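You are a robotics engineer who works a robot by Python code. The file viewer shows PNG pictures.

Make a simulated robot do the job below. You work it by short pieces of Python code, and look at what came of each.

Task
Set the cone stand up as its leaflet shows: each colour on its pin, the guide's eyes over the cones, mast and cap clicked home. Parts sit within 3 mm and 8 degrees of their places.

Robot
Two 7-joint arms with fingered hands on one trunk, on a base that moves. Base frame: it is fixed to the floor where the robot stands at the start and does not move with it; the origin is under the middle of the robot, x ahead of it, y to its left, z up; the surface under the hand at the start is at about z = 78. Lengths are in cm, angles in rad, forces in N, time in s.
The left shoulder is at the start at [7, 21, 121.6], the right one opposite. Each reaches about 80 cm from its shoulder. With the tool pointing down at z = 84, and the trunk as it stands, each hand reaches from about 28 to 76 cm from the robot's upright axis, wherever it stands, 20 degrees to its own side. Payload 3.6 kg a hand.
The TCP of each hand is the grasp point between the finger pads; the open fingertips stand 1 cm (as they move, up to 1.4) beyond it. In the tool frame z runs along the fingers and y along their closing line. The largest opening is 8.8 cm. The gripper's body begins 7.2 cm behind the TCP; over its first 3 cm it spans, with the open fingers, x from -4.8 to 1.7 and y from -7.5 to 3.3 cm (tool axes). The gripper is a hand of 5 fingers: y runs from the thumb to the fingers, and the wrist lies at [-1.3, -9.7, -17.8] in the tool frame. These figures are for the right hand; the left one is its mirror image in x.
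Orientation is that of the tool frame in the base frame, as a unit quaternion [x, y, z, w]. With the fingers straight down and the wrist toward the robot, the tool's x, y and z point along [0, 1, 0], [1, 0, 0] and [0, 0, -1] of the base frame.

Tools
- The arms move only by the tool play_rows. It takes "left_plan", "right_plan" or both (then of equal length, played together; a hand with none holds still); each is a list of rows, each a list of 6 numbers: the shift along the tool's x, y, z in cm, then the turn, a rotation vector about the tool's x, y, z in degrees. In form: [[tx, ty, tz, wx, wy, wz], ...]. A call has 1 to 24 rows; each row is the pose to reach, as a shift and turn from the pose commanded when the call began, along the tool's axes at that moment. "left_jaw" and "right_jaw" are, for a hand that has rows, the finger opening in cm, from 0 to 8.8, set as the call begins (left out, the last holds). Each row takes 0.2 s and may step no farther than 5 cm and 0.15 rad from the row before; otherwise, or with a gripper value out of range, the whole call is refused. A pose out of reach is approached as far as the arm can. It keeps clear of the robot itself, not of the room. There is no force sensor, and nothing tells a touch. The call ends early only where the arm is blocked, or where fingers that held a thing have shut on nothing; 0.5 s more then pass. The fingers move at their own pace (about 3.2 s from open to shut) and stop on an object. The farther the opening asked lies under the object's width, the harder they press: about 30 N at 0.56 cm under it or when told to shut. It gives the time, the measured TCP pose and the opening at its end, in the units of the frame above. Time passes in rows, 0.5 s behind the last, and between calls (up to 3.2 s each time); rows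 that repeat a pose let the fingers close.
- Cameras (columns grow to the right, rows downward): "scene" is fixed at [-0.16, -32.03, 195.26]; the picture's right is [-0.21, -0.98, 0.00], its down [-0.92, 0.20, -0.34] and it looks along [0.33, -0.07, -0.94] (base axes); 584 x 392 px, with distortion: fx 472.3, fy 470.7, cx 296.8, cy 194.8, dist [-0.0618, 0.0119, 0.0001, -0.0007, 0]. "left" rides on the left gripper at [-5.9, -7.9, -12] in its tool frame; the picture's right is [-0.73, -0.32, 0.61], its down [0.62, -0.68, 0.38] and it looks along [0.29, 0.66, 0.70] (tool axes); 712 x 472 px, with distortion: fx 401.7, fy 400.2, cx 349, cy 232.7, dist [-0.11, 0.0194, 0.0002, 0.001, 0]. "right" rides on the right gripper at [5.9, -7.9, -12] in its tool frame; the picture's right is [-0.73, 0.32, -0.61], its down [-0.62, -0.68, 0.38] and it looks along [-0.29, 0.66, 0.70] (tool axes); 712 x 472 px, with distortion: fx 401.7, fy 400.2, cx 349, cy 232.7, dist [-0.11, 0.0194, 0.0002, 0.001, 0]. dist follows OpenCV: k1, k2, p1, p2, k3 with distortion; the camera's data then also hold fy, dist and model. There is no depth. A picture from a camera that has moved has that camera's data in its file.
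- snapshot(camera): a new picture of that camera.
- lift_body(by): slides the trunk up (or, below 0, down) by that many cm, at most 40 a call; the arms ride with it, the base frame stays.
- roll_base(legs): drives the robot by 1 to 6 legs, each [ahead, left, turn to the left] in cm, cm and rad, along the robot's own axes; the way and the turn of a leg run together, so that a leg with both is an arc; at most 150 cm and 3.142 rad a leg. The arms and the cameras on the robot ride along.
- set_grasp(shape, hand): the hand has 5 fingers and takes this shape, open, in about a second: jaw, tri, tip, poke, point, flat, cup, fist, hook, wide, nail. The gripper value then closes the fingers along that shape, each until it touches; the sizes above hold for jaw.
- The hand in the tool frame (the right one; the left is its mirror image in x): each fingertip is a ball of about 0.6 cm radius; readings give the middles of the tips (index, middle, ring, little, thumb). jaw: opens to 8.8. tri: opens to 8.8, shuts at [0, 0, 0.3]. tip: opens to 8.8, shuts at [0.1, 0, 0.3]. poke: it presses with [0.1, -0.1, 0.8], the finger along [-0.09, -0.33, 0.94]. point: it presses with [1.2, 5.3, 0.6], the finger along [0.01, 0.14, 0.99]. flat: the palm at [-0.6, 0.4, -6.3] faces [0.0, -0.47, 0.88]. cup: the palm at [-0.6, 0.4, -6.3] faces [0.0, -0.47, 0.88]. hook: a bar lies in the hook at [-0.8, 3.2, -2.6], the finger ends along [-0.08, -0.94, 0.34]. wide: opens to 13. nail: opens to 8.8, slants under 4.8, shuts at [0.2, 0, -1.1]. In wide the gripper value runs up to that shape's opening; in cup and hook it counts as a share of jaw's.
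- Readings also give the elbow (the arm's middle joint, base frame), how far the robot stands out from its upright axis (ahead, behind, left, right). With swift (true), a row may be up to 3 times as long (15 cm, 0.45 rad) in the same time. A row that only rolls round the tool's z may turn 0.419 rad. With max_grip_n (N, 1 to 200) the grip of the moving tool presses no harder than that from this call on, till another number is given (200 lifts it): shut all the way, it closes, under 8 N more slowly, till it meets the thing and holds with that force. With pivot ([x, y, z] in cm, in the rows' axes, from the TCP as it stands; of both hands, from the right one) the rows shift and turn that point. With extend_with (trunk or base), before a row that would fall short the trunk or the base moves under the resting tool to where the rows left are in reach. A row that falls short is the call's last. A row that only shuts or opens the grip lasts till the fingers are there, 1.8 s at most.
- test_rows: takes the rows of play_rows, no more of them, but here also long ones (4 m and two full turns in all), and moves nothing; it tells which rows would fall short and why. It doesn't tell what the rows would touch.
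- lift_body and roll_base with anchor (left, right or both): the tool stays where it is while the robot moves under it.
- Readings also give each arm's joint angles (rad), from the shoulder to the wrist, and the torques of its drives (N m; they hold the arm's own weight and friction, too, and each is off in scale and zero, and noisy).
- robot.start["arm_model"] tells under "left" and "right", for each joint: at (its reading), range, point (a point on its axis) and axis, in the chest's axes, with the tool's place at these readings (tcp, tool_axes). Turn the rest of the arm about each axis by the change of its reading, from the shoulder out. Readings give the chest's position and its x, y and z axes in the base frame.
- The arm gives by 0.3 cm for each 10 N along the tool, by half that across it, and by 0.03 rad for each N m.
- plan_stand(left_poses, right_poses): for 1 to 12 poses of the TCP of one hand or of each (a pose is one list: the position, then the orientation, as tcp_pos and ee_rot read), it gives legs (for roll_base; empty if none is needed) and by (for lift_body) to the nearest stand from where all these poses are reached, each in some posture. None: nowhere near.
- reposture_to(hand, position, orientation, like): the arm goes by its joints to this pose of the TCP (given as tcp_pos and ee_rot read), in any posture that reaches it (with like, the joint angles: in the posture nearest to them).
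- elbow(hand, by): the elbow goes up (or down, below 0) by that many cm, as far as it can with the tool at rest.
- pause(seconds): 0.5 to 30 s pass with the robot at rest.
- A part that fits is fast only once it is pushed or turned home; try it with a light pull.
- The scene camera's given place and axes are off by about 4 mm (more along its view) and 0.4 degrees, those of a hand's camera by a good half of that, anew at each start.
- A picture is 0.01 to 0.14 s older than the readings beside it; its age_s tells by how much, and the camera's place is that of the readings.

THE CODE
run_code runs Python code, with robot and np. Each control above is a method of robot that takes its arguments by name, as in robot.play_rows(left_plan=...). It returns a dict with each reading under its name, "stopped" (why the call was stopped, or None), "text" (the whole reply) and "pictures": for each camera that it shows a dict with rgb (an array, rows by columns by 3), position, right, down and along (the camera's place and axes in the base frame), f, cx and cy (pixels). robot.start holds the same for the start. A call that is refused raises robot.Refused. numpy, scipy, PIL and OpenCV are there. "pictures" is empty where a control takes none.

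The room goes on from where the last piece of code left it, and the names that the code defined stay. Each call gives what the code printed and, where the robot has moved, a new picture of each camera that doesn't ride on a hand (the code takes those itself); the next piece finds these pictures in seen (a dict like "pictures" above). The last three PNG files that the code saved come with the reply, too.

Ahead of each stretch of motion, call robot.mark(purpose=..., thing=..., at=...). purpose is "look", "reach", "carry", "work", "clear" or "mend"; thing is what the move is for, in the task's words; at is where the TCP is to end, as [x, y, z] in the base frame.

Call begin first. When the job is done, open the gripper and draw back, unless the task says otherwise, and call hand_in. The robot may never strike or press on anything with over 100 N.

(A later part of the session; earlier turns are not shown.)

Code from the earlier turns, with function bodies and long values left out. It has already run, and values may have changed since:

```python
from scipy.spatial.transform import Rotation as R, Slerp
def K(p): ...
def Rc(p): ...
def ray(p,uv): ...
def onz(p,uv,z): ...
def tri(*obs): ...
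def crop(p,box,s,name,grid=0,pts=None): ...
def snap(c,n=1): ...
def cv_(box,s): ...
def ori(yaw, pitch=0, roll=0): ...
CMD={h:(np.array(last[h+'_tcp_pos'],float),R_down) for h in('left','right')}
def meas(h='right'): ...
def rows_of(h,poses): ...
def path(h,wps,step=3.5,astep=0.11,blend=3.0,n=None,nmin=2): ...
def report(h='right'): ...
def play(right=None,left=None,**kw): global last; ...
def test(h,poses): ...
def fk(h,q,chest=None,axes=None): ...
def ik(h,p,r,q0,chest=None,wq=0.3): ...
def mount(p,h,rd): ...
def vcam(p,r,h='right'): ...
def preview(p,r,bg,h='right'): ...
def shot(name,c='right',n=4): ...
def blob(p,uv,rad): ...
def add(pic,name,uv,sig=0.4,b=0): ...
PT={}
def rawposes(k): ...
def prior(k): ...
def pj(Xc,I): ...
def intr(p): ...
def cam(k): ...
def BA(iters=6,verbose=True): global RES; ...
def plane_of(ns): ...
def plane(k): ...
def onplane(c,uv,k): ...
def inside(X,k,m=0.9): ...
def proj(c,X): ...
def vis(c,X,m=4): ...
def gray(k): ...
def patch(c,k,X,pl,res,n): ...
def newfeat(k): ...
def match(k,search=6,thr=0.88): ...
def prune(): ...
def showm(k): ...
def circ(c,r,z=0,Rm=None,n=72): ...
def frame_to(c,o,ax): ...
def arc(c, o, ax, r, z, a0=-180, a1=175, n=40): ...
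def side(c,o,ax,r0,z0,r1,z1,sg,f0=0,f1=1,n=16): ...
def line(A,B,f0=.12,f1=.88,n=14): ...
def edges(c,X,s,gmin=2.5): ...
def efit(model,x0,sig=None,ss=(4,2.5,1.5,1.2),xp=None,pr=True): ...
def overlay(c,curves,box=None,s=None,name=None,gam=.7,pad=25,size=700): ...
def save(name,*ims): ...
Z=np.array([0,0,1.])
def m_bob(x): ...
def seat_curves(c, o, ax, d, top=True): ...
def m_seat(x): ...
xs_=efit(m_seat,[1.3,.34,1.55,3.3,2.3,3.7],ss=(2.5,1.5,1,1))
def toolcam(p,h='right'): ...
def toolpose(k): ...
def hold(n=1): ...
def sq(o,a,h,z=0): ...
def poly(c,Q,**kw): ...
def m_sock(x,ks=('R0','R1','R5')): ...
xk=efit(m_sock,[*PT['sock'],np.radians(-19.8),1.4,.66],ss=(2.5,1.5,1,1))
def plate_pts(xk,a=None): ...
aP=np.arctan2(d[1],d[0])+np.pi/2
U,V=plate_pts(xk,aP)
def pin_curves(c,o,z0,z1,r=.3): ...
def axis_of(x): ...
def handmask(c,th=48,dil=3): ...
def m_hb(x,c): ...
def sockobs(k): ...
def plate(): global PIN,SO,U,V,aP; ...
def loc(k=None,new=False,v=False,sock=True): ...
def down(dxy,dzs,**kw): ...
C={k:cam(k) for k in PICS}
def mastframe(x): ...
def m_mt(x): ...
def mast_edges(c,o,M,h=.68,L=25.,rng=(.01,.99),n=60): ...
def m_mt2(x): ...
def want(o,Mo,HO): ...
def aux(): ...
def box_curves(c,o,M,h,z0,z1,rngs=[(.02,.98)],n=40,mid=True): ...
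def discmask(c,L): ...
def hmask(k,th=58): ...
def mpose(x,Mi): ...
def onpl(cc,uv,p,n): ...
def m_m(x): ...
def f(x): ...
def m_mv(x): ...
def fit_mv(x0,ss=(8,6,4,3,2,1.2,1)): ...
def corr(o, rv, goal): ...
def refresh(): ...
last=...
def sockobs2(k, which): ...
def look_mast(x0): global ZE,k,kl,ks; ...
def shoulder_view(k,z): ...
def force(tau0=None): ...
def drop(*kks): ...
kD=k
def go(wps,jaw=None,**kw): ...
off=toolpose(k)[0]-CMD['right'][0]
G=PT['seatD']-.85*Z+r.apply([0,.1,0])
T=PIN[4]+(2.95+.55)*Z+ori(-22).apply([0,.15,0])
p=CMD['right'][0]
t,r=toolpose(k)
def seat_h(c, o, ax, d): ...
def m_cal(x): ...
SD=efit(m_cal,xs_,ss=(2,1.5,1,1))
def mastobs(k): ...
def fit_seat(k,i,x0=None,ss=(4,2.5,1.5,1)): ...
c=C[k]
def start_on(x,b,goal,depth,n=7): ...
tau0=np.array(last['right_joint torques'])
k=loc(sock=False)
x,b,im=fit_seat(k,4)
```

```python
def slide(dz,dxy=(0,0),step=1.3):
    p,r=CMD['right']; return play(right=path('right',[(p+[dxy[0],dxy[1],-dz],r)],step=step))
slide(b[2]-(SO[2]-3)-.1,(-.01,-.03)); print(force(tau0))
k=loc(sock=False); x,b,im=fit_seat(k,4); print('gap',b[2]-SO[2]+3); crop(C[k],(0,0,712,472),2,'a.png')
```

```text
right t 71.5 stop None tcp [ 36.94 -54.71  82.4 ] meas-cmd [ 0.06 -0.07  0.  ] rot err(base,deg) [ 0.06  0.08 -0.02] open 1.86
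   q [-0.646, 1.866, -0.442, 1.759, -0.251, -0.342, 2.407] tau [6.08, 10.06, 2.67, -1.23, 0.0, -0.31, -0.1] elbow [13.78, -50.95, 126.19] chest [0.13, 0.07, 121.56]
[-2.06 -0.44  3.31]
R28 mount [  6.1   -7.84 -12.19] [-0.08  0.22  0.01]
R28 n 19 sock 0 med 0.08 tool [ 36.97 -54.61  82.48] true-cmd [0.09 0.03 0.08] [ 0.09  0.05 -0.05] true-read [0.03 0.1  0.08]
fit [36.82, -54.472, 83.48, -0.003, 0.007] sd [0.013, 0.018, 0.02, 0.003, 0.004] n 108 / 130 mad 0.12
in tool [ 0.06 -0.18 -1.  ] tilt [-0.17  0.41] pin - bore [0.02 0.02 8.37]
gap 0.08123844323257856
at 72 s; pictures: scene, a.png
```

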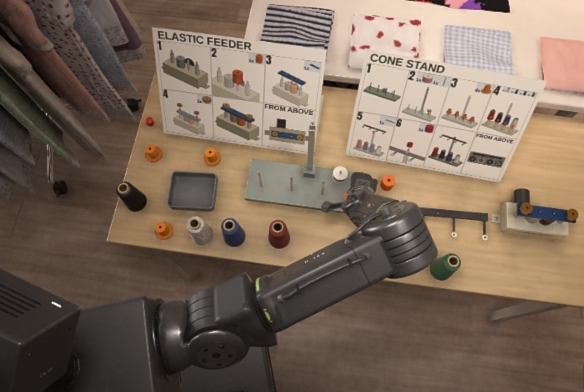

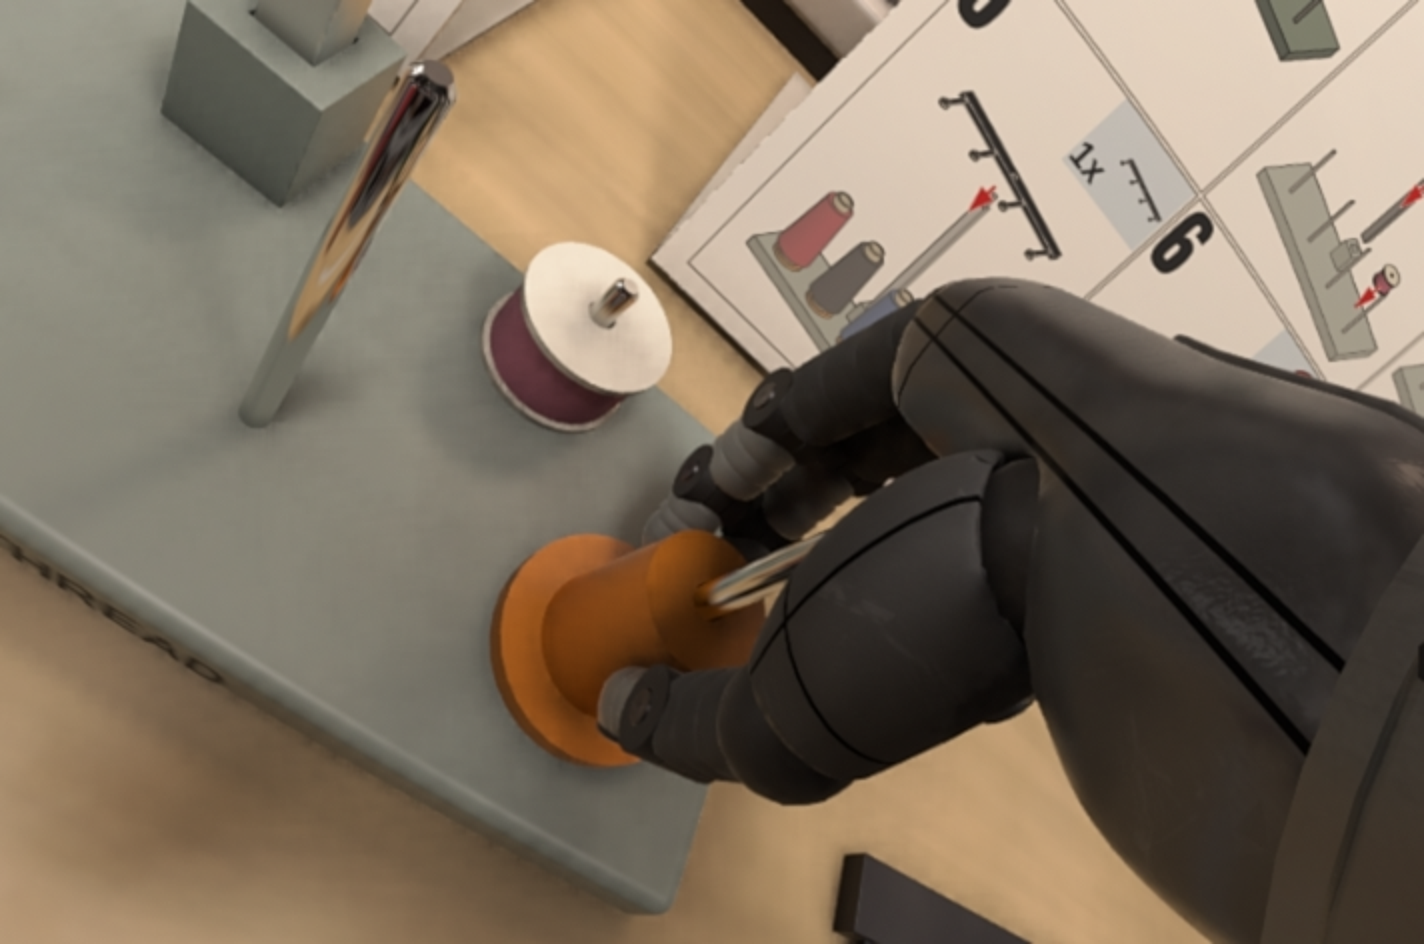

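```python
def W(u,v,z): return np.r_[(SO+u*U+v*V)[:2],z]
p,r=CMD['right']; G=PT['seatB']-.85*Z
wp=[(p+10*Z,r,.8),(W(7,-11.5,94),ori(-20)),(W(-9,-11.5,94),ori(-15)),(G+[-1,-1,10],ori(-12)),(G+3.2*Z,ori(-12),.8)]
pr=path('right',wp,step=4.2,blend=2.5); print(len(pr)); test('right',pr)
for w in wp: print(ik('right',w[0],w[1],np.array([0.9,1.1,-1.4,1.9,0.7,-0.9,1.2]),wq=0.02))
```

```text
18
every row is in reach
right fingertips at the last pose, as now bent (base frame): [[57.9, -20.0, 83.9], [57.5, -21.3, 83.8], [55.6, -22.3, 89.7], [55.3, -23.3, 90.1], [54.6, -20.0, 83.9]]
(array([ 0.87,  1.86, -1.43,  1.93,  0.92, -0.49,  0.96]), np.float64(0.0), 0.0, array([  2.61, -50.99, 125.79]))
(array([ 0.92,  1.99, -1.49,  2.23,  0.73, -0.58,  1.17]), np.float64(0.0), 0.0, array([ -0.7 , -49.99, 127.73]))
(array([ 0.93,  1.58, -1.36,  2.44,  0.58, -1.11,  1.41]), np.float64(0.0), 0.0, array([  9.31, -51.46, 120.65]))
(array([ 1.11,  0.88, -1.39,  1.84,  0.62, -1.25,  1.29]), np.float64(0.0), 0.0, array([ 26.69, -42.51, 112.42]))
(array([ 1.  ,  0.78, -1.42,  1.67,  0.5 , -1.14,  1.33]), np.float64(0.0), 0.0, array([ 27.25, -40.23, 109.12]))
at 72 s; pictures: scene
```

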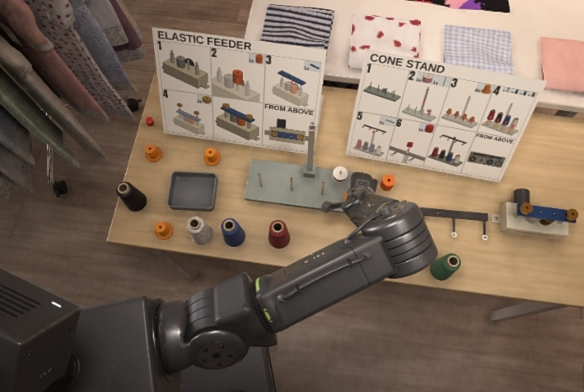

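```python
CONES={n:PT[n].copy() for n in('black','white','blue','red','green')}
def clear(pr,ymax=5.6,skip=()):
    ps=[CMD['right']]+pr; res={}
    ob={'mast':(np.array([np.r_[SO[:2],z] for z in np.arange(83,106.7,.5)]),.85)}
    for n,q in CONES.items():
        if n not in skip: ob[n]=(np.vstack([circ(q,1.35,0,n=16),circ(q,2.1,-1.1,n=16),circ(q,2.4,-5,n=16),circ(q,2.8,-10,n=16)]),0)
    for (p0,r0),(p1,r1) in zip(ps[:-1],ps[1:]):
        for f in(.33,.66,1):
            p=p0+(p1-p0)*f; r=r0*R.from_rotvec((r0.inv()*r1).as_rotvec()*f)
            for n,(X,rad) in ob.items():
                Y=r.inv().apply(X-p); d=np.linalg.norm(np.maximum(0,np.maximum([-4.8,-5.7,-10.9]-Y,Y-[2,ymax,.9])),axis=1).min()
                for cc,rr in(([-1.3,-9.7,-17.8],7),([-1.3,-5,-12],4.5),([6.3,-8.7,-12.8],2.8)): d=min(d,np.linalg.norm(Y-cc,axis=1).min()-rr)
                res[n]=round(float(min(res.get(n,99),d-rad)),1)
    print('clearance',res); return min(res.values())
assert clear(pr)>1.5
robot.mark(purpose="clear",thing="orange seat",at=list(p+10*Z))
play(right=[(p-.04*Z,r),(p-.05*Z,r)],right_jaw=4.6)
robot.mark(purpose="reach",thing="orange seat",at=list(G))
go(wp,step=4.2,blend=2.5)
k=loc(sock=False,new=True); c=C[k]
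save('a.png',overlay(c,seat_curves(c,PT['seatB'],Z,xs_),(0,0,712,472),2,gam=1))
```

```text
clearance {'mast': 4.8, 'black': 11.7, 'white': 9.7, 'blue': 5.5, 'red': 4.0, 'green': 17.9}
right t 73.4 stop None tcp [ 36.91 -54.63  82.31] meas-cmd [ 0.03  0.01 -0.04] rot err(base,deg) [ 0.12 -0.02 -0.17] open 4.65
   q [-0.649, 1.862, -0.438, 1.758, -0.25, -0.342, 2.405] tau [5.26, 10.09, 2.98, -1.6, -0.08, -0.34, -0.11] elbow [13.5, -50.92, 126.21] chest [0.12, 0.06, 121.56]
rows 18
right t 80.2 stop None tcp [ 56.43 -20.34  84.2 ] meas-cmd [ 0.01 -0.01  0.02] rot err(base,deg) [ 0.16 -0.02 -0.09] open 4.65
   q [1.035, 0.782, -1.466, 1.684, 0.511, -1.129, 1.36] tau [12.52, 3.28, 5.36, 1.14, -0.31, 0.29, -0.1] elbow [27.44, -40.55, 109.82] chest [0.26, 0.04, 121.64]
R29 mount [  5.93  -7.72 -12.12] [ 0.12  0.07 -0.  ]
R29 n 52 sock 0 med 0.16 tool [ 56.54 -20.3   84.21] true-cmd [0.12 0.03 0.03] [ 0.14  0.06 -0.01] true-read [0.11 0.04 0.01]
at 80 s; pictures: scene, a.png
```

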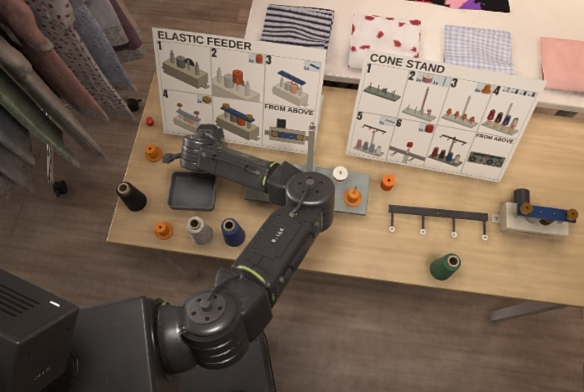

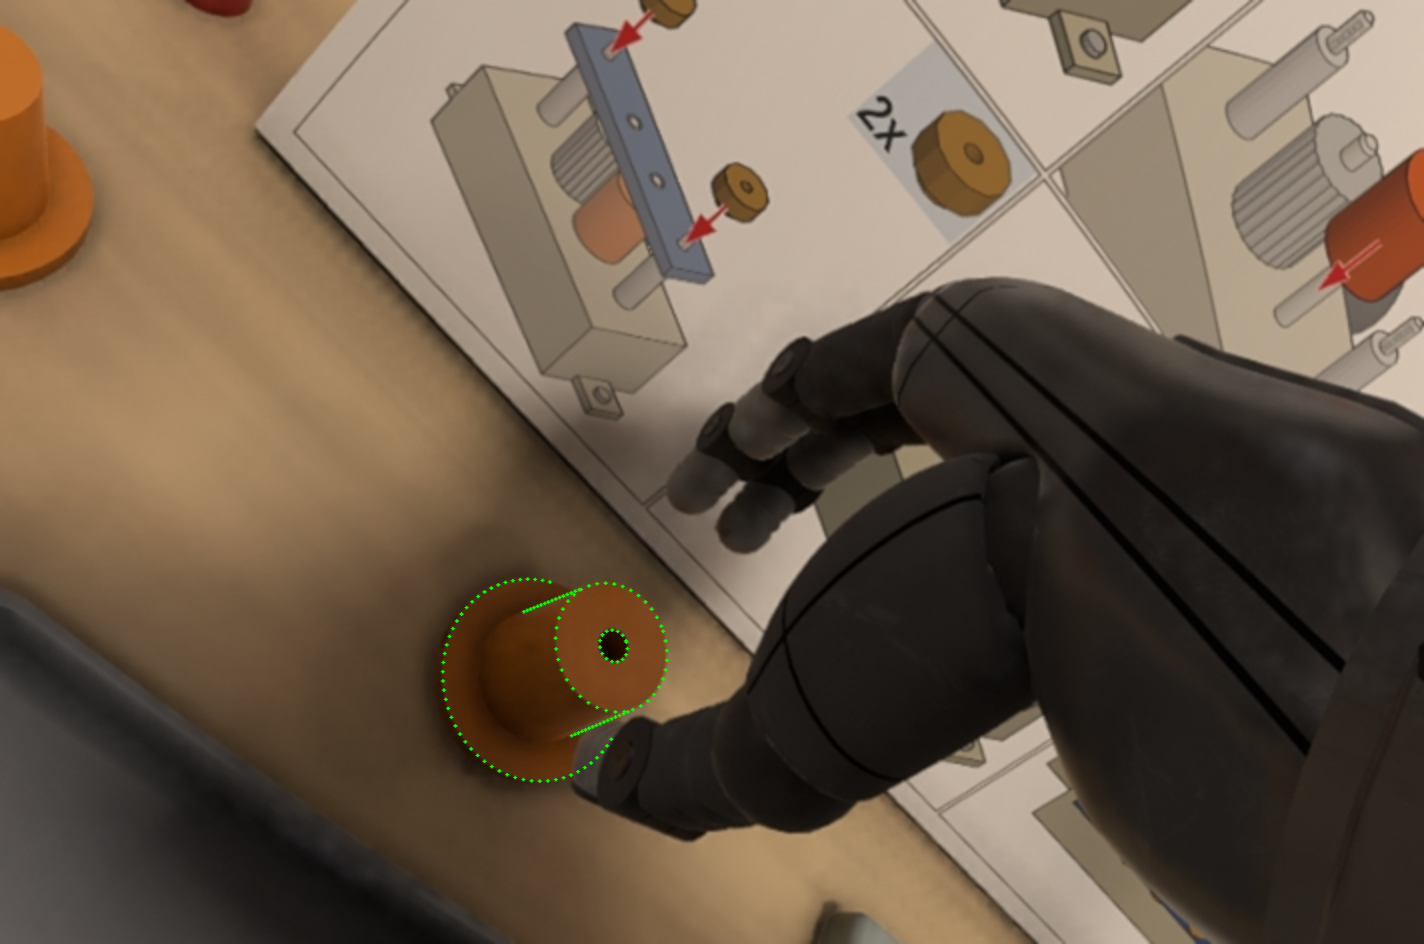

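```python
def pick_seat(n,k):
    c=C[k]; add(k,n,tuple(proj(c,PT[n])),.3,14); BA(3,False); plate()
    off=toolpose(k)[0]-CMD['right'][0]; r=CMD['right'][1]; G=PT[n]-.85*Z+r.apply([0,.1,0])
    go([(G-off,r)],step=1.4)
    play(right=hold(1),right_jaw=0,max_grip_n=9); print(last['right_fingertips'])
    assert 1.5<last['right_opening']<2.8
pick_seat('seatB',k)
rT=ori(-31); T=PIN[3]+(2.82+.55)*Z+rT.apply([-.05,.16,0])-[.06,.02,.08]
robot.mark(purpose="carry",thing="orange seat",at=list(T-9*Z))
p,r=CMD['right']; wp=[(p+6*Z,r,.7),(p+13*Z-3*V+3*U,r),(W(-8,-10.5,95),ori(-18)),(W(3.5,-10.5,95),ori(-28)),(T+2.5*Z,rT),(T,rT,.5)]
assert clear(path('right',wp,step=4,blend=2),4.8)>1.5
go(wp,step=4,blend=2)
k=loc(sock=False); x,b,im=fit_seat(k,3); save('a.png',im,overlay(C[k],pin_curves(C[k],PIN[2],SO[2]-3,PIN[2][2])+poly(C[k],sq(SO,aP,xk[4])),(0,0,472,472)))
```

```text
rows 4
right t 81.4 stop None tcp [ 56.46 -20.4   80.85] meas-cmd [ 0.05 -0.02 -0.09] rot err(base,deg) [ 0.16 -0.02 -0.09] open 4.65
   q [0.979, 0.75, -1.473, 1.613, 0.456, -1.07, 1.381] tau [11.54, 2.46, 4.99, 1.3, -0.44, 0.28, -0.03] elbow [27.3, -39.98, 108.35] chest [0.26, 0.04, 121.64]
right t 83.4 stop None tcp [ 56.45 -20.38  80.84] meas-cmd [ 0.04 -0.   -0.1 ] rot err(base,deg) [ 0.16 -0.02 -0.09] open 2.06
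   q [0.977, 0.75, -1.473, 1.613, 0.454, -1.07, 1.381] tau [12.17, 3.32, 5.0, 1.54, -0.36, 0.19, -0.08] elbow [27.3, -39.98, 108.35] chest [0.26, 0.04, 121.64]
[[0.82, 1.61, 0.32], [-0.64, 1.62, 0.36], [-2.07, -0.6, -5.24], [-2.99, -0.64, -5.75], [0.03, -1.79, 0.12]]
clearance {'mast': 2.3, 'black': 10.2, 'white': 7.9, 'blue': 7.0, 'red': 5.2, 'green': 27.5}
rows 16
right t 87.9 stop None tcp [ 39.73 -47.19  91.37] meas-cmd [ 0.13 -0.1   0.03] rot err(base,deg) [-0.   -0.    0.18] open 2.08
   q [0.981, 1.714, -1.475, 2.11, 0.653, -0.86, 1.4] tau [4.04, 6.55, 4.84, 0.35, -0.39, 0.09, -0.05] elbow [5.89, -51.95, 122.43] chest [0.09, 0.02, 121.48]
R30 mount [  5.92  -7.95 -12.  ] [-0.04  0.34  0.11]
R30 n 44 sock 0 med 0.06 tool [ 39.66 -47.1   91.41] true-cmd [ 0.06 -0.01  0.07] [ 0.02 -0.05  0.14] true-read [-0.07  0.09  0.04]
fit [39.625, -47.153, 92.302, 0.021, -0.014] sd [0.007, 0.015, 0.016, 0.002, 0.003] n 125 / 130 mad 0.11
in tool [-0.06 -0.   -0.89] tilt [ 1.18 -0.83] pin - bore [-0.01  0.15 -0.45]
at 88 s; pictures: scene, a.png
```

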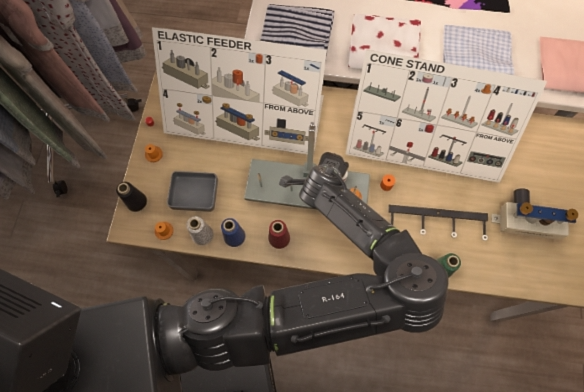

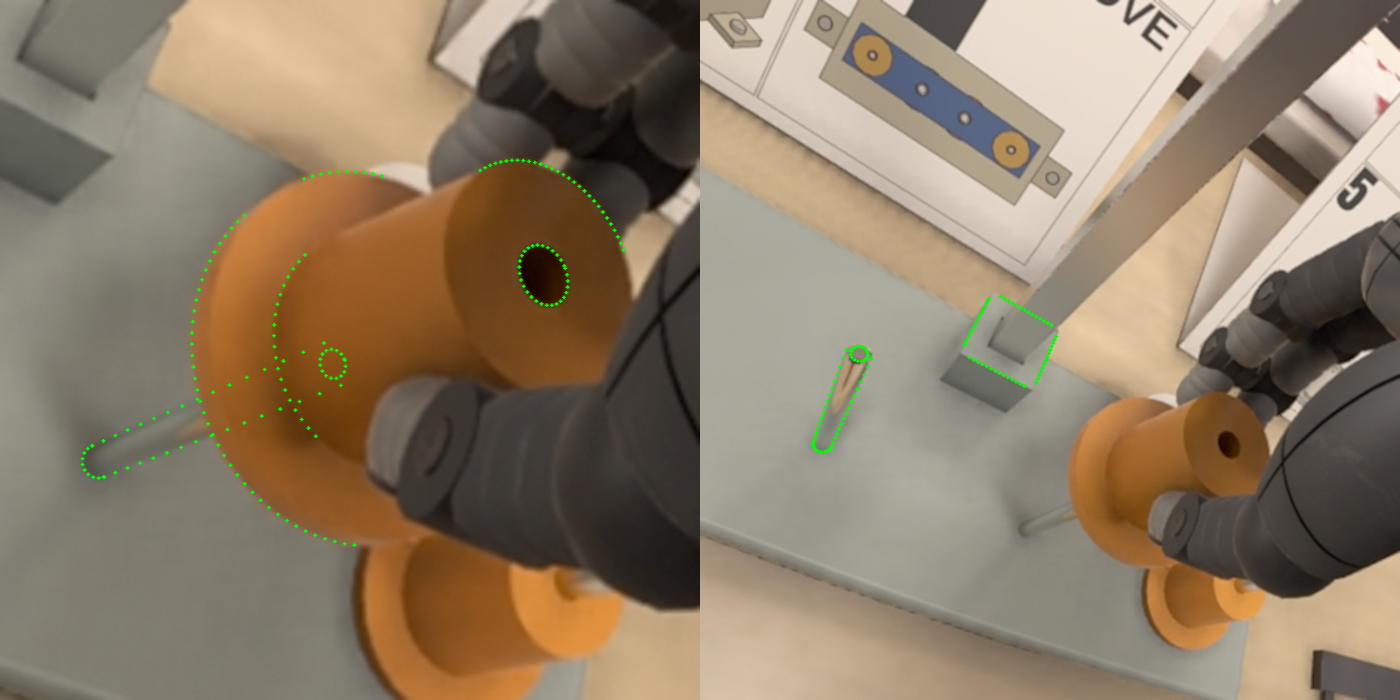

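```python
def set_seat(i):
    global k,x,b,tau0
    tau0=np.array(last['right_joint torques']); t,r=toolpose(k); it0=r.inv().apply(x[:3]-t)
    start_on(x,b,PIN[i],.8,6); F=force(tau0); print(F)
    k=loc(sock=False); t,r=toolpose(k); x,b,im=fit_seat(k,i,[*(t+r.apply(it0)),0,0]); save('a.png',im)
    assert PIN[i][2]-b[2]>.55 and np.linalg.norm(r.inv().apply(x[:3]-t)-it0)<.2 and F[2]<5
    slide(b[2]-(SO[2]-3)-.08,(PIN[i]-(x[:3]+b)/2)[:2]*.7); print(force(tau0))
    k=loc(sock=False); t,r=toolpose(k); x,b,im2=fit_seat(k,i,[*(t+r.apply(it0)),0,0]); print('gap',b[2]-SO[2]+3); save('a.png',im,im2); drop(k)
set_seat(3)
```

```text
right t 89.4 stop None tcp [ 39.39 -46.9   90.18] meas-cmd [-0.15 -0.    0.08] rot err(base,deg) [ 0.02 -0.2   0.08] open 2.08
   q [0.962, 1.698, -1.506, 2.112, 0.555, -0.846, 1.484] tau [4.0, 6.64, 4.71, 0.2, -0.41, 0.17, -0.04] elbow [6.4, -51.63, 122.17] chest [0.09, 0.01, 121.48]
[-0.75  0.11  0.87]
R31 mount [  6.03  -7.65 -12.05] [0.09 0.3  0.01]
R31 n 38 sock 0 med 0.06 tool [ 39.57 -46.92  90.19] true-cmd [ 0.03 -0.02  0.1 ] [ 0.08 -0.17  0.12] true-read [ 0.18 -0.02  0.01]
fit [39.505, -46.896, 91.086, -0.009, 0.017] sd [0.008, 0.016, 0.017, 0.002, 0.003] n 123 / 130 mad 0.09
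in tool [-0.02 -0.05 -0.89] tilt [-0.52  0.96] pin - bore [-0.    0.02  0.77]
right t 91.4 stop None tcp [ 39.49 -46.87  82.61] meas-cmd [-0.06  0.04  0.12] rot err(base,deg) [ 0.02 -0.2   0.08] open 2.08
   q [0.855, 1.552, -1.604, 1.958, 0.307, -0.763, 1.71] tau [4.83, 7.63, 4.24, 0.28, -0.37, -0.07, -0.04] elbow [9.31, -51.73, 118.98] chest [0.1, 0.02, 121.48]
[ 1.6   0.28 -1.64]
R32 mount [  5.96  -7.76 -12.12] [0.11 0.02 0.  ]
R32 n 23 sock 0 med 0.06 tool [ 39.59 -46.91  82.63] true-cmd [0.04 0.   0.13] [ 0.07 -0.11  0.11] true-read [ 0.1  -0.04  0.02]
fit [39.518, -46.844, 83.541, -0.01, 0.026] sd [0.012, 0.023, 0.022, 0.003, 0.005] n 104 / 130 mad 0.09
in tool [ 0.01 -0.07 -0.92] tilt [-0.56  1.52] pin - bore [-0.02  0.    8.31]
gap 0.13572928786240368
at 91 s; pictures: scene, a.png
```

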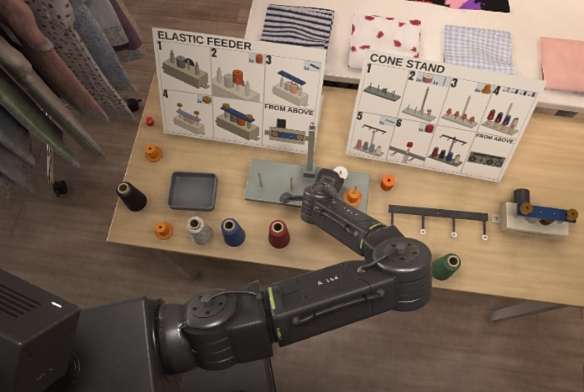

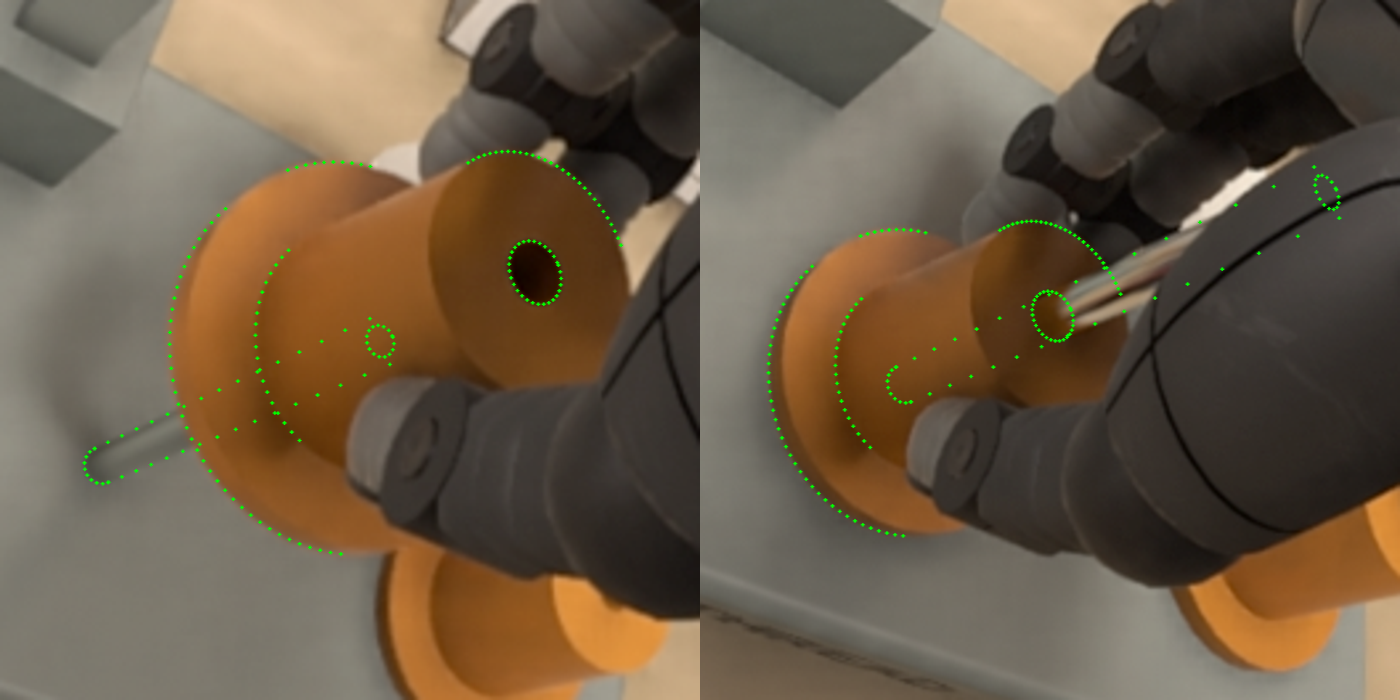

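```python
def release(thing,jaw,dz=.08,up=10):
    p,r=CMD['right']; robot.mark(purpose="clear",thing=thing,at=list(p+up*Z)); play(right=[(p-dz*.8*Z,r),(p-dz*Z,r)],right_jaw=jaw)
p,r=CMD['right']; G=PT['seatA']-.85*Z
wp=[(p+9.5*Z,r,.8),(W(2,-11.5,94),ori(-24)),(W(-9,-11.5,94),ori(-15)),(G+[-1.5,-2.5,10],ori(-3)),(G+3.2*Z,ori(-3),.8)]
assert clear(path('right',wp,step=4.2,blend=2.2),5.2)>1.2
release("orange seat",4.6,.12)
robot.mark(purpose="reach",thing="orange seat",at=list(G))
go(wp,step=4.2,blend=2.2)
k=loc(sock=False); c=C[k]
save('a.png',overlay(c,seat_curves(c,PT['seatA'],Z,xs_),(0,0,712,472),1,gam=1))
```

```text
clearance {'mast': 2.0, 'black': 5.8, 'white': 7.0, 'blue': 4.7, 'red': 4.0, 'green': 26.3}
right t 92.4 stop None tcp [ 39.48 -46.99  82.34] meas-cmd [-0.07 -0.08 -0.03] rot err(base,deg) [ 0.02 -0.2   0.08] open 3.66
   q [0.853, 1.548, -1.606, 1.955, 0.302, -0.763, 1.717] tau [5.12, 8.02, 4.39, 0.49, -0.31, 0.02, -0.06] elbow [9.51, -51.47, 119.04] chest [0.1, 0.01, 121.48]
rows 19
right t 97.7 stop None tcp [60.82 -4.65 83.99] meas-cmd [-0.02  0.04 -0.2 ] rot err(base,deg) [0.08 0.08 0.  ] open 4.6
   q [1.194, 0.342, -1.637, 1.344, 0.6, -1.082, 1.36] tau [14.47, 0.52, 5.1, 1.18, -0.4, 0.14, -0.04] elbow [34.41, -28.65, 110.29] chest [0.34, 0.06, 121.5]
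R33 mount [  5.86  -7.67 -12.07] [-0.14  0.27  0.11]
R33 n 6 sock 0 med 0.16 tool [60.93 -4.71 84.1 ] true-cmd [ 0.09 -0.02 -0.09] [ 0.1  -0.04 -0.07] true-read [ 0.11 -0.06  0.11]
at 98 s; pictures: scene, a.png
```

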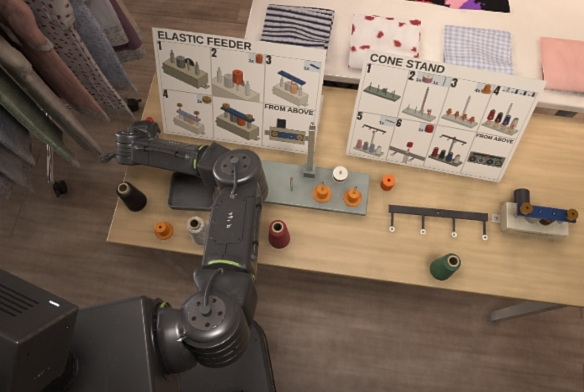

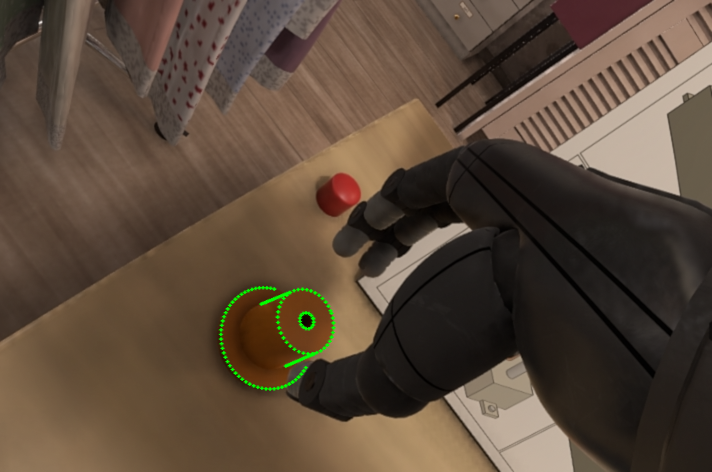

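```python
pick_seat('seatA',k)
rT=ori(32); T=PIN[2]+(2.9+.5)*Z+rT.apply([0,.08,0])-[.06,.0,.06]
robot.mark(purpose="carry",thing="orange seat",at=list(T-9*Z))
p,r=CMD['right']; wp=[(p+6*Z,r,.7),(p+13*Z-1*V+5*U,ori(3)),(W(-11,-7.5,94.5),ori(28)),(T+2.5*Z,rT),(T,rT,.5)]
assert clear(path('right',wp,step=4,blend=2),4.8)>1.0
go(wp,step=4,blend=2)
k=loc(sock=False); x,b,im=fit_seat(k,2); save('a.png',im,overlay(C[k],pin_curves(C[k],PIN[1],SO[2]-3,PIN[1][2])+poly(C[k],sq(SO,aP,xk[4])),(0,0,472,472)))
```

```text
rows 4
right t 99.1 stop None tcp [60.83 -4.82 80.92] meas-cmd [-0.02 -0.15 -0.15] rot err(base,deg) [0.   0.16 0.  ] open 4.6
   q [1.14, 0.309, -1.646, 1.26, 0.56, -1.025, 1.363] tau [13.96, 0.61, 4.65, 1.18, -0.43, 0.24, -0.04] elbow [34.15, -27.47, 108.62] chest [0.34, 0.08, 121.5]
right t 101.1 stop None tcp [60.82 -4.83 80.92] meas-cmd [-0.03 -0.16 -0.15] rot err(base,deg) [0.   0.16 0.  ] open 1.94
   q [1.14, 0.309, -1.646, 1.26, 0.56, -1.025, 1.363] tau [14.21, 0.1, 4.74, 0.98, -0.34, 0.23, -0.07] elbow [34.15, -27.47, 108.62] chest [0.34, 0.07, 121.5]
[[0.84, 1.38, 0.36], [-0.76, 1.52, 0.33], [-2.16, -0.6, -5.23], [-3.01, -0.64, -5.56], [-0.01, -1.93, 0.18]]
clearance {'mast': 1.3, 'black': 3.4, 'white': 10.2, 'blue': 8.3, 'red': 6.8, 'green': 30.6}
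rows 16
right t 105.6 stop None tcp [ 42.37 -39.4   91.35] meas-cmd [ 0.13 -0.03 -0.04] rot err(base,deg) [-0.14  0.21 -0.05] open 1.94
   q [1.229, 1.611, -1.646, 1.925, 1.674, -0.557, -0.382] tau [5.3, 3.93, 5.46, 0.39, 0.08, 0.54, -0.04] elbow [8.46, -51.66, 120.68] chest [0.22, 0.03, 121.68]
R34 mount [  5.81  -7.88 -12.08] [-0.18  0.09 -0.02]
R34 n 84 sock 0 med 0.07 tool [ 42.36 -39.41  91.44] true-cmd [ 0.12 -0.04  0.05] [-0.14  0.12  0.  ] true-read [-0.01 -0.01  0.09]
fit [42.273, -39.508, 92.231, 0.006, 0.014] sd [0.016, 0.003, 0.016, 0.003, 0.001] n 130 / 130 mad 0.08
in tool [-0.04 -0.13 -0.79] tilt [0.35 0.78] pin - bore [ 0.01  0.15 -0.38]
at 106 s; pictures: scene, a.png
```

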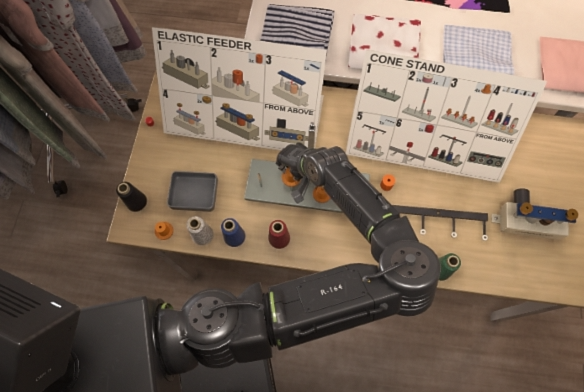

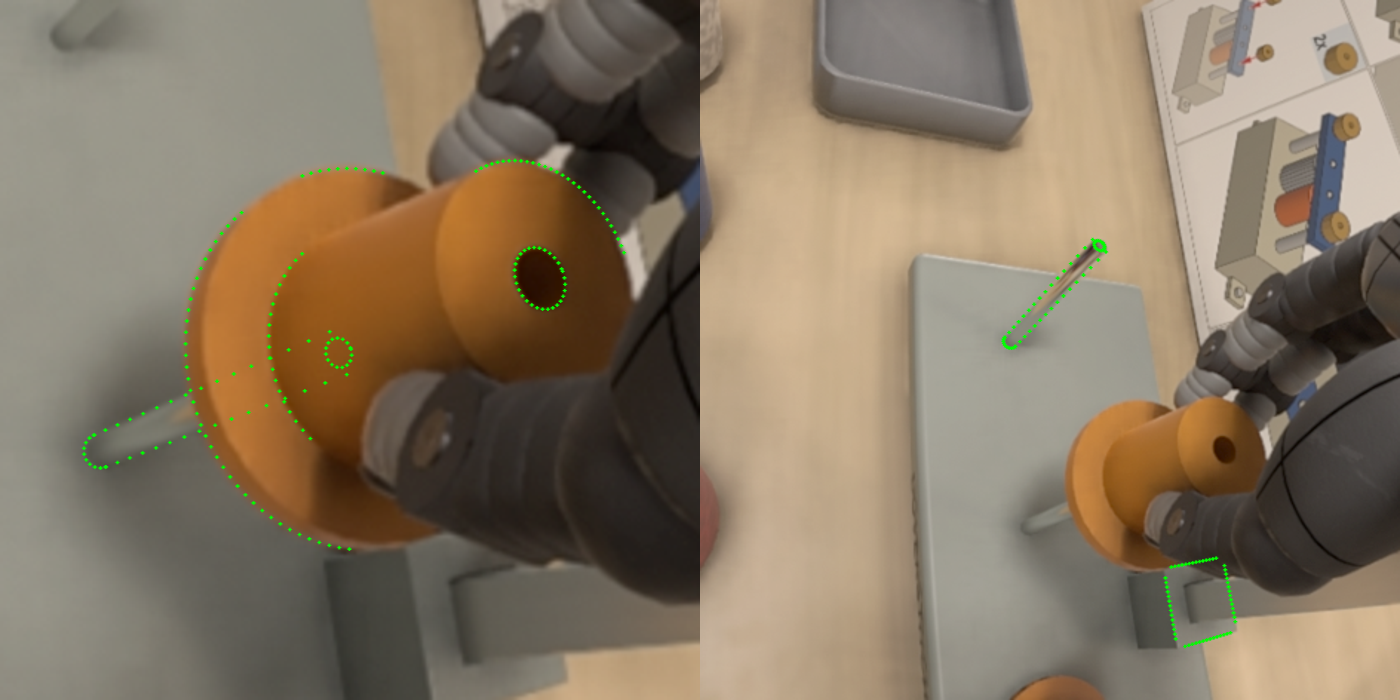

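```python
set_seat(2)
```

```text
right t 107.2 stop None tcp [ 42.13 -39.28  90.41] meas-cmd [-0.1  -0.02  0.2 ] rot err(base,deg) [ 0.08  0.26 -0.05] open 1.94
   q [1.208, 1.599, -1.663, 1.908, 1.709, -0.513, -0.421] tau [5.26, 4.03, 5.08, 0.08, 0.1, 0.59, -0.07] elbow [8.77, -52.09, 120.62] chest [0.23, 0.02, 121.68]
[-0.6   0.04  1.04]
R35 mount [  5.8   -7.7  -12.04] [ 0.    0.21 -0.09]
R35 n 83 sock 0 med 0.05 tool [ 42.28 -39.25  90.35] true-cmd [0.05 0.01 0.14] [0.08 0.32 0.  ] true-read [ 0.15  0.03 -0.06]
fit [42.189, -39.345, 91.15, -0.003, 0.009] sd [0.016, 0.003, 0.016, 0.003, 0.001] n 130 / 130 mad 0.08
in tool [-0.03 -0.12 -0.8 ] tilt [-0.2   0.53] pin - bore [ 0.06 -0.04  0.7 ]
right t 109.1 stop None tcp [ 42.36 -39.28  82.56] meas-cmd [0.09 0.02 0.02] rot err(base,deg) [ 0.08  0.26 -0.05] open 1.93
   q [1.065, 1.466, -1.735, 1.758, 1.791, -0.309, -0.555] tau [5.69, 5.32, 4.35, 0.5, 0.05, 0.49, -0.02] elbow [12.08, -50.93, 118.32] chest [0.24, 0.02, 121.68]
[ 1.14  0.79 -0.41]
R36 mount [  5.89  -7.85 -12.23] [-0.01  0.17 -0.01]
R36 n 46 sock 0 med 0.05 tool [ 42.33 -39.24  82.64] true-cmd [0.05 0.06 0.09] [ 0.1   0.3  -0.01] true-read [-0.03  0.04  0.08]
fit [42.239, -39.345, 83.448, -0.003, 0.003] sd [0.021, 0.004, 0.021, 0.004, 0.002] n 116 / 130 mad 0.10
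in tool [-0.03 -0.12 -0.81] tilt [-0.19  0.19] pin - bore [ 0.02 -0.06  8.41]
gap 0.044828536164502
at 109 s; pictures: scene, a.png
```

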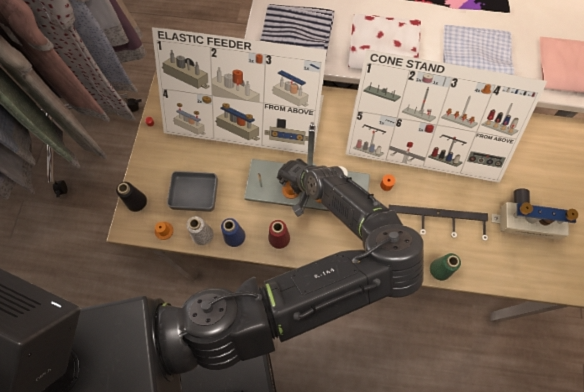

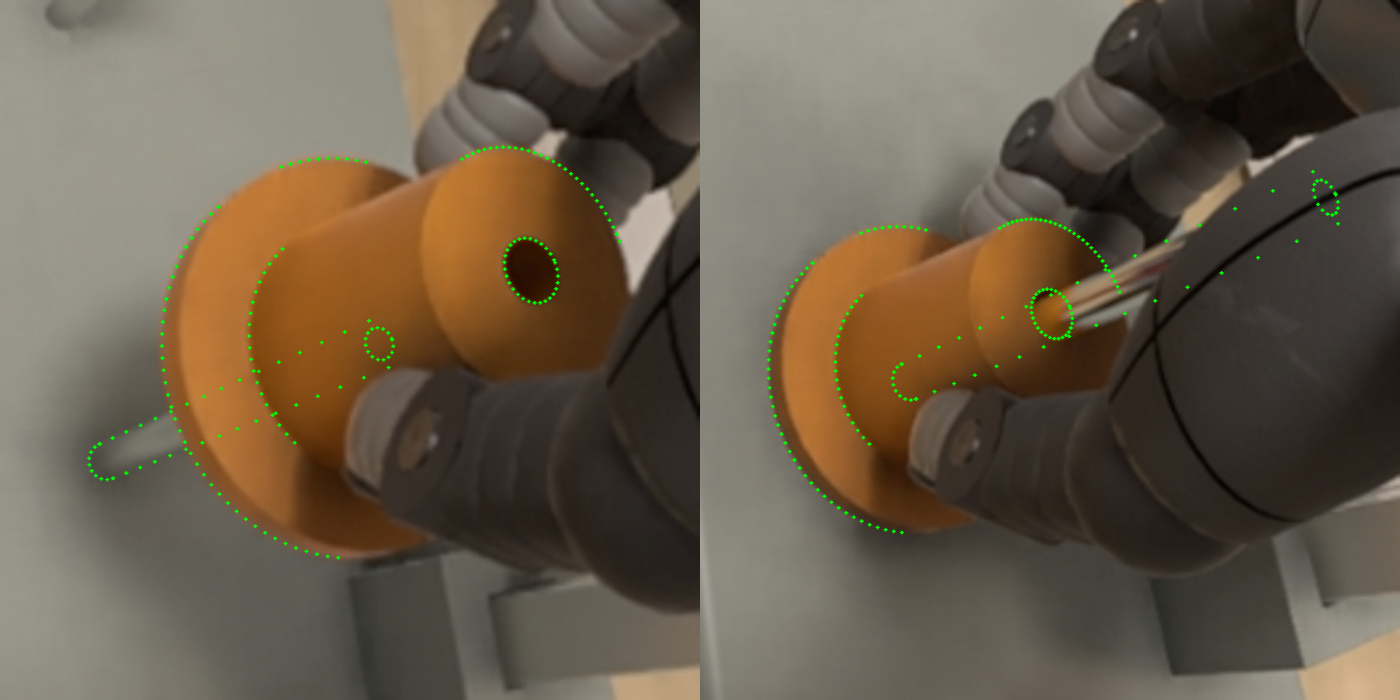

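```python
p,r=CMD['right']; G=PT['seatC']-.85*Z
wp=[(p+9.5*Z,r,.8),(W(-10,-7.5,93.5),ori(28)),(G+[1.5,-1,12.5],ori(8)),(G+3.2*Z,ori(8),.8)]
pr=path('right',wp,step=4.2,blend=2.2); assert clear(pr+[(G,ori(8))],5.2)>1.0
t_=robot.test_rows(right_plan=rows_of('right',pr+[(G,ori(8))]))['text']; print(t_); assert t_.startswith('every')
release("orange seat",4.6,.04)
robot.mark(purpose="reach",thing="orange seat",at=list(G))
go(wp,step=4.2,blend=2.2)
k=loc(sock=False); c=C[k]
save('a.png',overlay(c,seat_curves(c,PT['seatC'],Z,xs_),(0,0,712,472),2,gam=1))
```

```text
clearance {'mast': 1.2, 'black': 2.9, 'white': 1.7, 'blue': 3.7, 'red': 4.8, 'green': 26.3}
every row is in reach
right fingertips at the last pose, as now bent (base frame): [[39.8, -4.1, 80.7], [40.2, -5.7, 80.7], [38.5, -7.2, 86.5], [38.5, -8.2, 86.9], [36.7, -5.4, 80.8]]
right t 110.8 stop None tcp [ 42.24 -39.21  82.53] meas-cmd [-0.03  0.09  0.03] rot err(base,deg) [ 0.08  0.26 -0.05] open 4.57
   q [1.065, 1.464, -1.737, 1.756, 1.789, -0.309, -0.555] tau [6.45, 6.2, 4.74, 0.24, 0.11, 0.5, -0.07] elbow [12.3, -51.22, 118.12] chest [0.23, 0.03, 121.68]
rows 16
right t 115.2 stop None tcp [38.57 -5.09 84.26] meas-cmd [ 0.02 -0.01  0.08] rot err(base,deg) [-0.08 -0.09 -0.05] open 4.57
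   q [1.401, 0.489, -2.157, 2.204, 0.358, -1.34, 1.962] tau [11.26, 1.01, 4.01, 1.72, -0.4, -0.01, -0.1] elbow [34.62, -32.99, 115.31] chest [0.2, 0.07, 121.6]
R37 mount [  5.85  -7.67 -12.03] [-0.06  0.27  0.11]
R37 n 18 sock 0 med 0.08 tool [38.7  -5.08 84.25] true-cmd [0.14 0.   0.07] [ 0.03 -0.09 -0.1 ] true-read [ 0.13  0.01 -0.01]
at 115 s; pictures: scene, a.png
```

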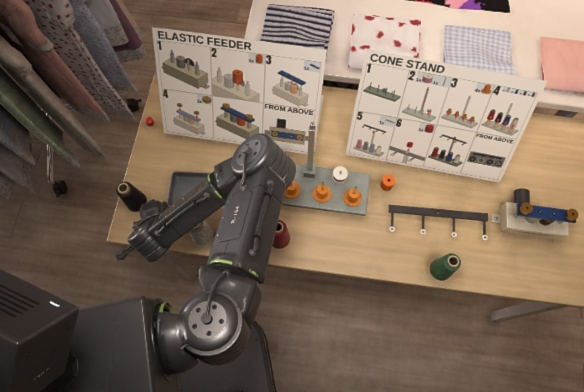

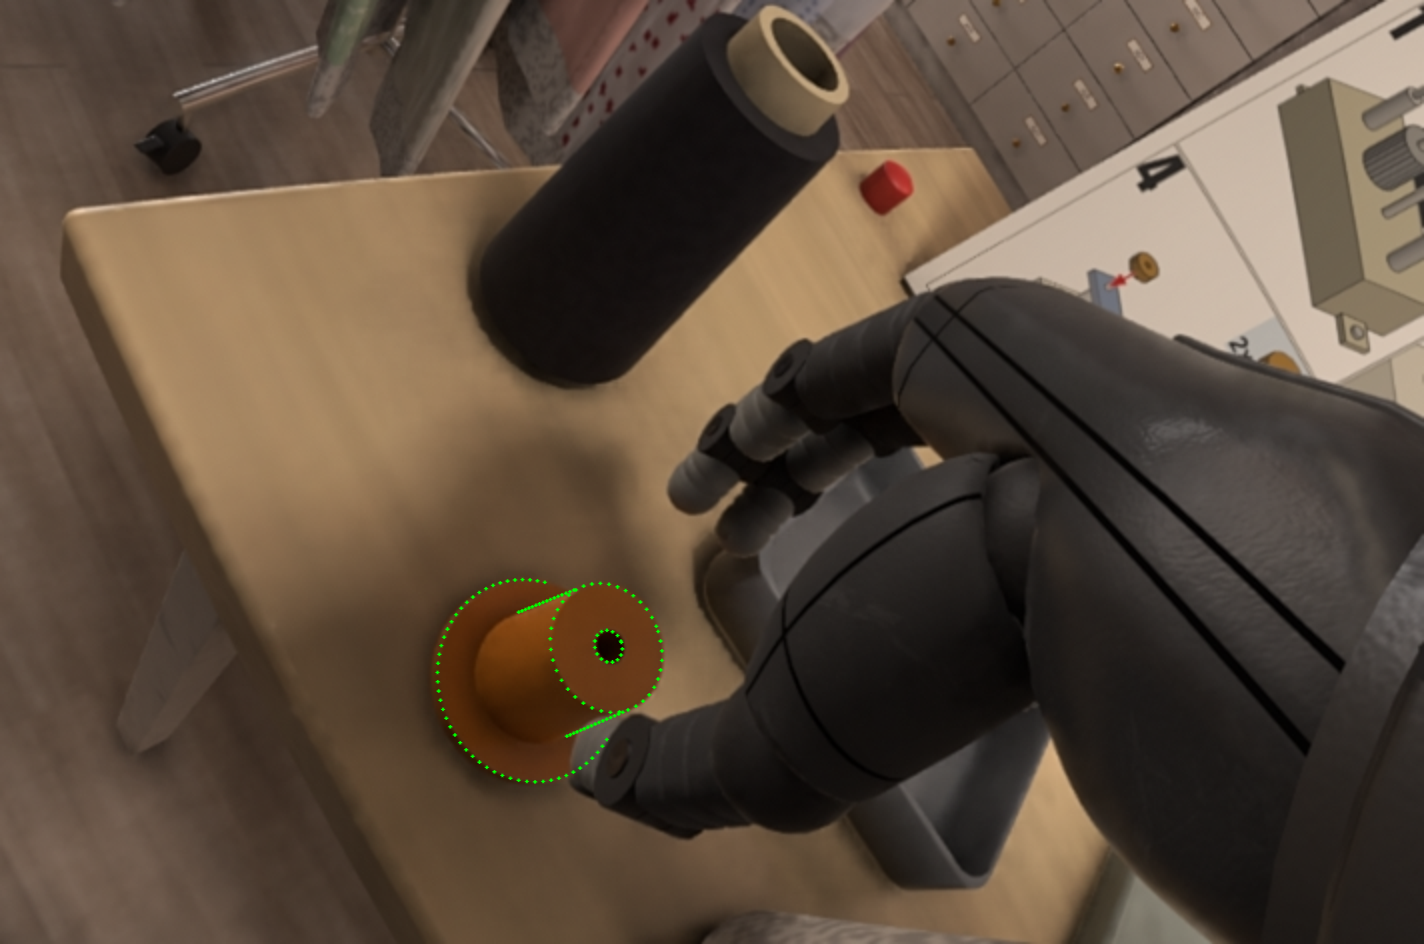

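```python
kC=k; pick_seat('seatC',k)
rT=ori(-12); T=PIN[1]+(2.9+.5)*Z+rT.apply([0,.1,0])-[.08,.0,.06]
robot.mark(purpose="carry",thing="orange seat",at=list(T-9*Z))
p,r=CMD['right']; wp=[(p+7*Z,r,.7),(p+[3.5,-1.5,13],r),((45,-20,94.5),ori(-4)),(T+2.7*Z,rT),(T,rT,.5)]
assert clear(path('right',wp,step=4,blend=2)+[(T-9*Z,rT)],4.8)>1.0
go(wp,step=4,blend=2)
k=loc(sock=False); x,b,im=fit_seat(k,1); save('a.png',im)
assert np.linalg.norm((PIN[1]-b)[:2])<.5
```

```text
rows 4
right t 116.4 stop None tcp [38.51 -5.08 80.97] meas-cmd [-0.01  0.02  0.06] rot err(base,deg) [-0.08 -0.09 -0.05] open 4.57
   q [1.323, 0.473, -2.178, 2.122, 0.283, -1.307, 1.972] tau [10.38, 0.13, 3.89, 1.41, -0.47, -0.14, -0.05] elbow [34.24, -32.92, 112.89] chest [0.19, 0.07, 121.6]
right t 118.5 stop None tcp [38.5  -5.07 80.97] meas-cmd [-0.02  0.03  0.06] rot err(base,deg) [-0.08 -0.09 -0.05] open 1.8
   q [1.323, 0.473, -2.178, 2.122, 0.281, -1.309, 1.972] tau [10.66, 0.42, 3.92, 1.65, -0.35, -0.08, -0.06] elbow [34.24, -32.92, 112.89] chest [0.19, 0.07, 121.6]
[[0.67, 1.44, 0.43], [-0.62, 1.6, 0.38], [-1.97, -0.56, -5.19], [-3.04, -0.67, -5.64], [-0.01, -1.87, 0.22]]
clearance {'mast': 7.0, 'black': 3.4, 'white': 1.8, 'blue': 4.2, 'red': 4.9, 'green': 38.2}
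rows 14
right t 122.4 stop None tcp [ 45.07 -31.85  91.35] meas-cmd [ 0.08  0.06 -0.04] rot err(base,deg) [ 0.02  0.16 -0.02] open 1.78
   q [1.686, 1.34, -2.149, 2.203, 0.604, -0.991, 1.454] tau [7.25, -0.91, 5.08, 0.7, -0.4, 0.07, -0.05] elbow [16.41, -50.03, 120.79] chest [0.26, -0.02, 121.5]
R38 mount [  6.    -7.87 -12.18] [0.   0.24 0.08]
R38 n 80 sock 0 med 0.07 tool [ 45.08 -31.81  91.45] true-cmd [0.1  0.1  0.06] [0.08 0.14 0.02] true-read [0.01 0.04 0.1 ]
fit [45.003, -31.845, 92.29, 0.012, -0.008] sd [0.012, 0.012, 0.017, 0.002, 0.003] n 126 / 130 mad 0.09
in tool [-0.05 -0.07 -0.84] tilt [ 0.71 -0.44] pin - bore [ 0.01 -0.07 -0.44]
at 122 s; pictures: scene, a.png
```

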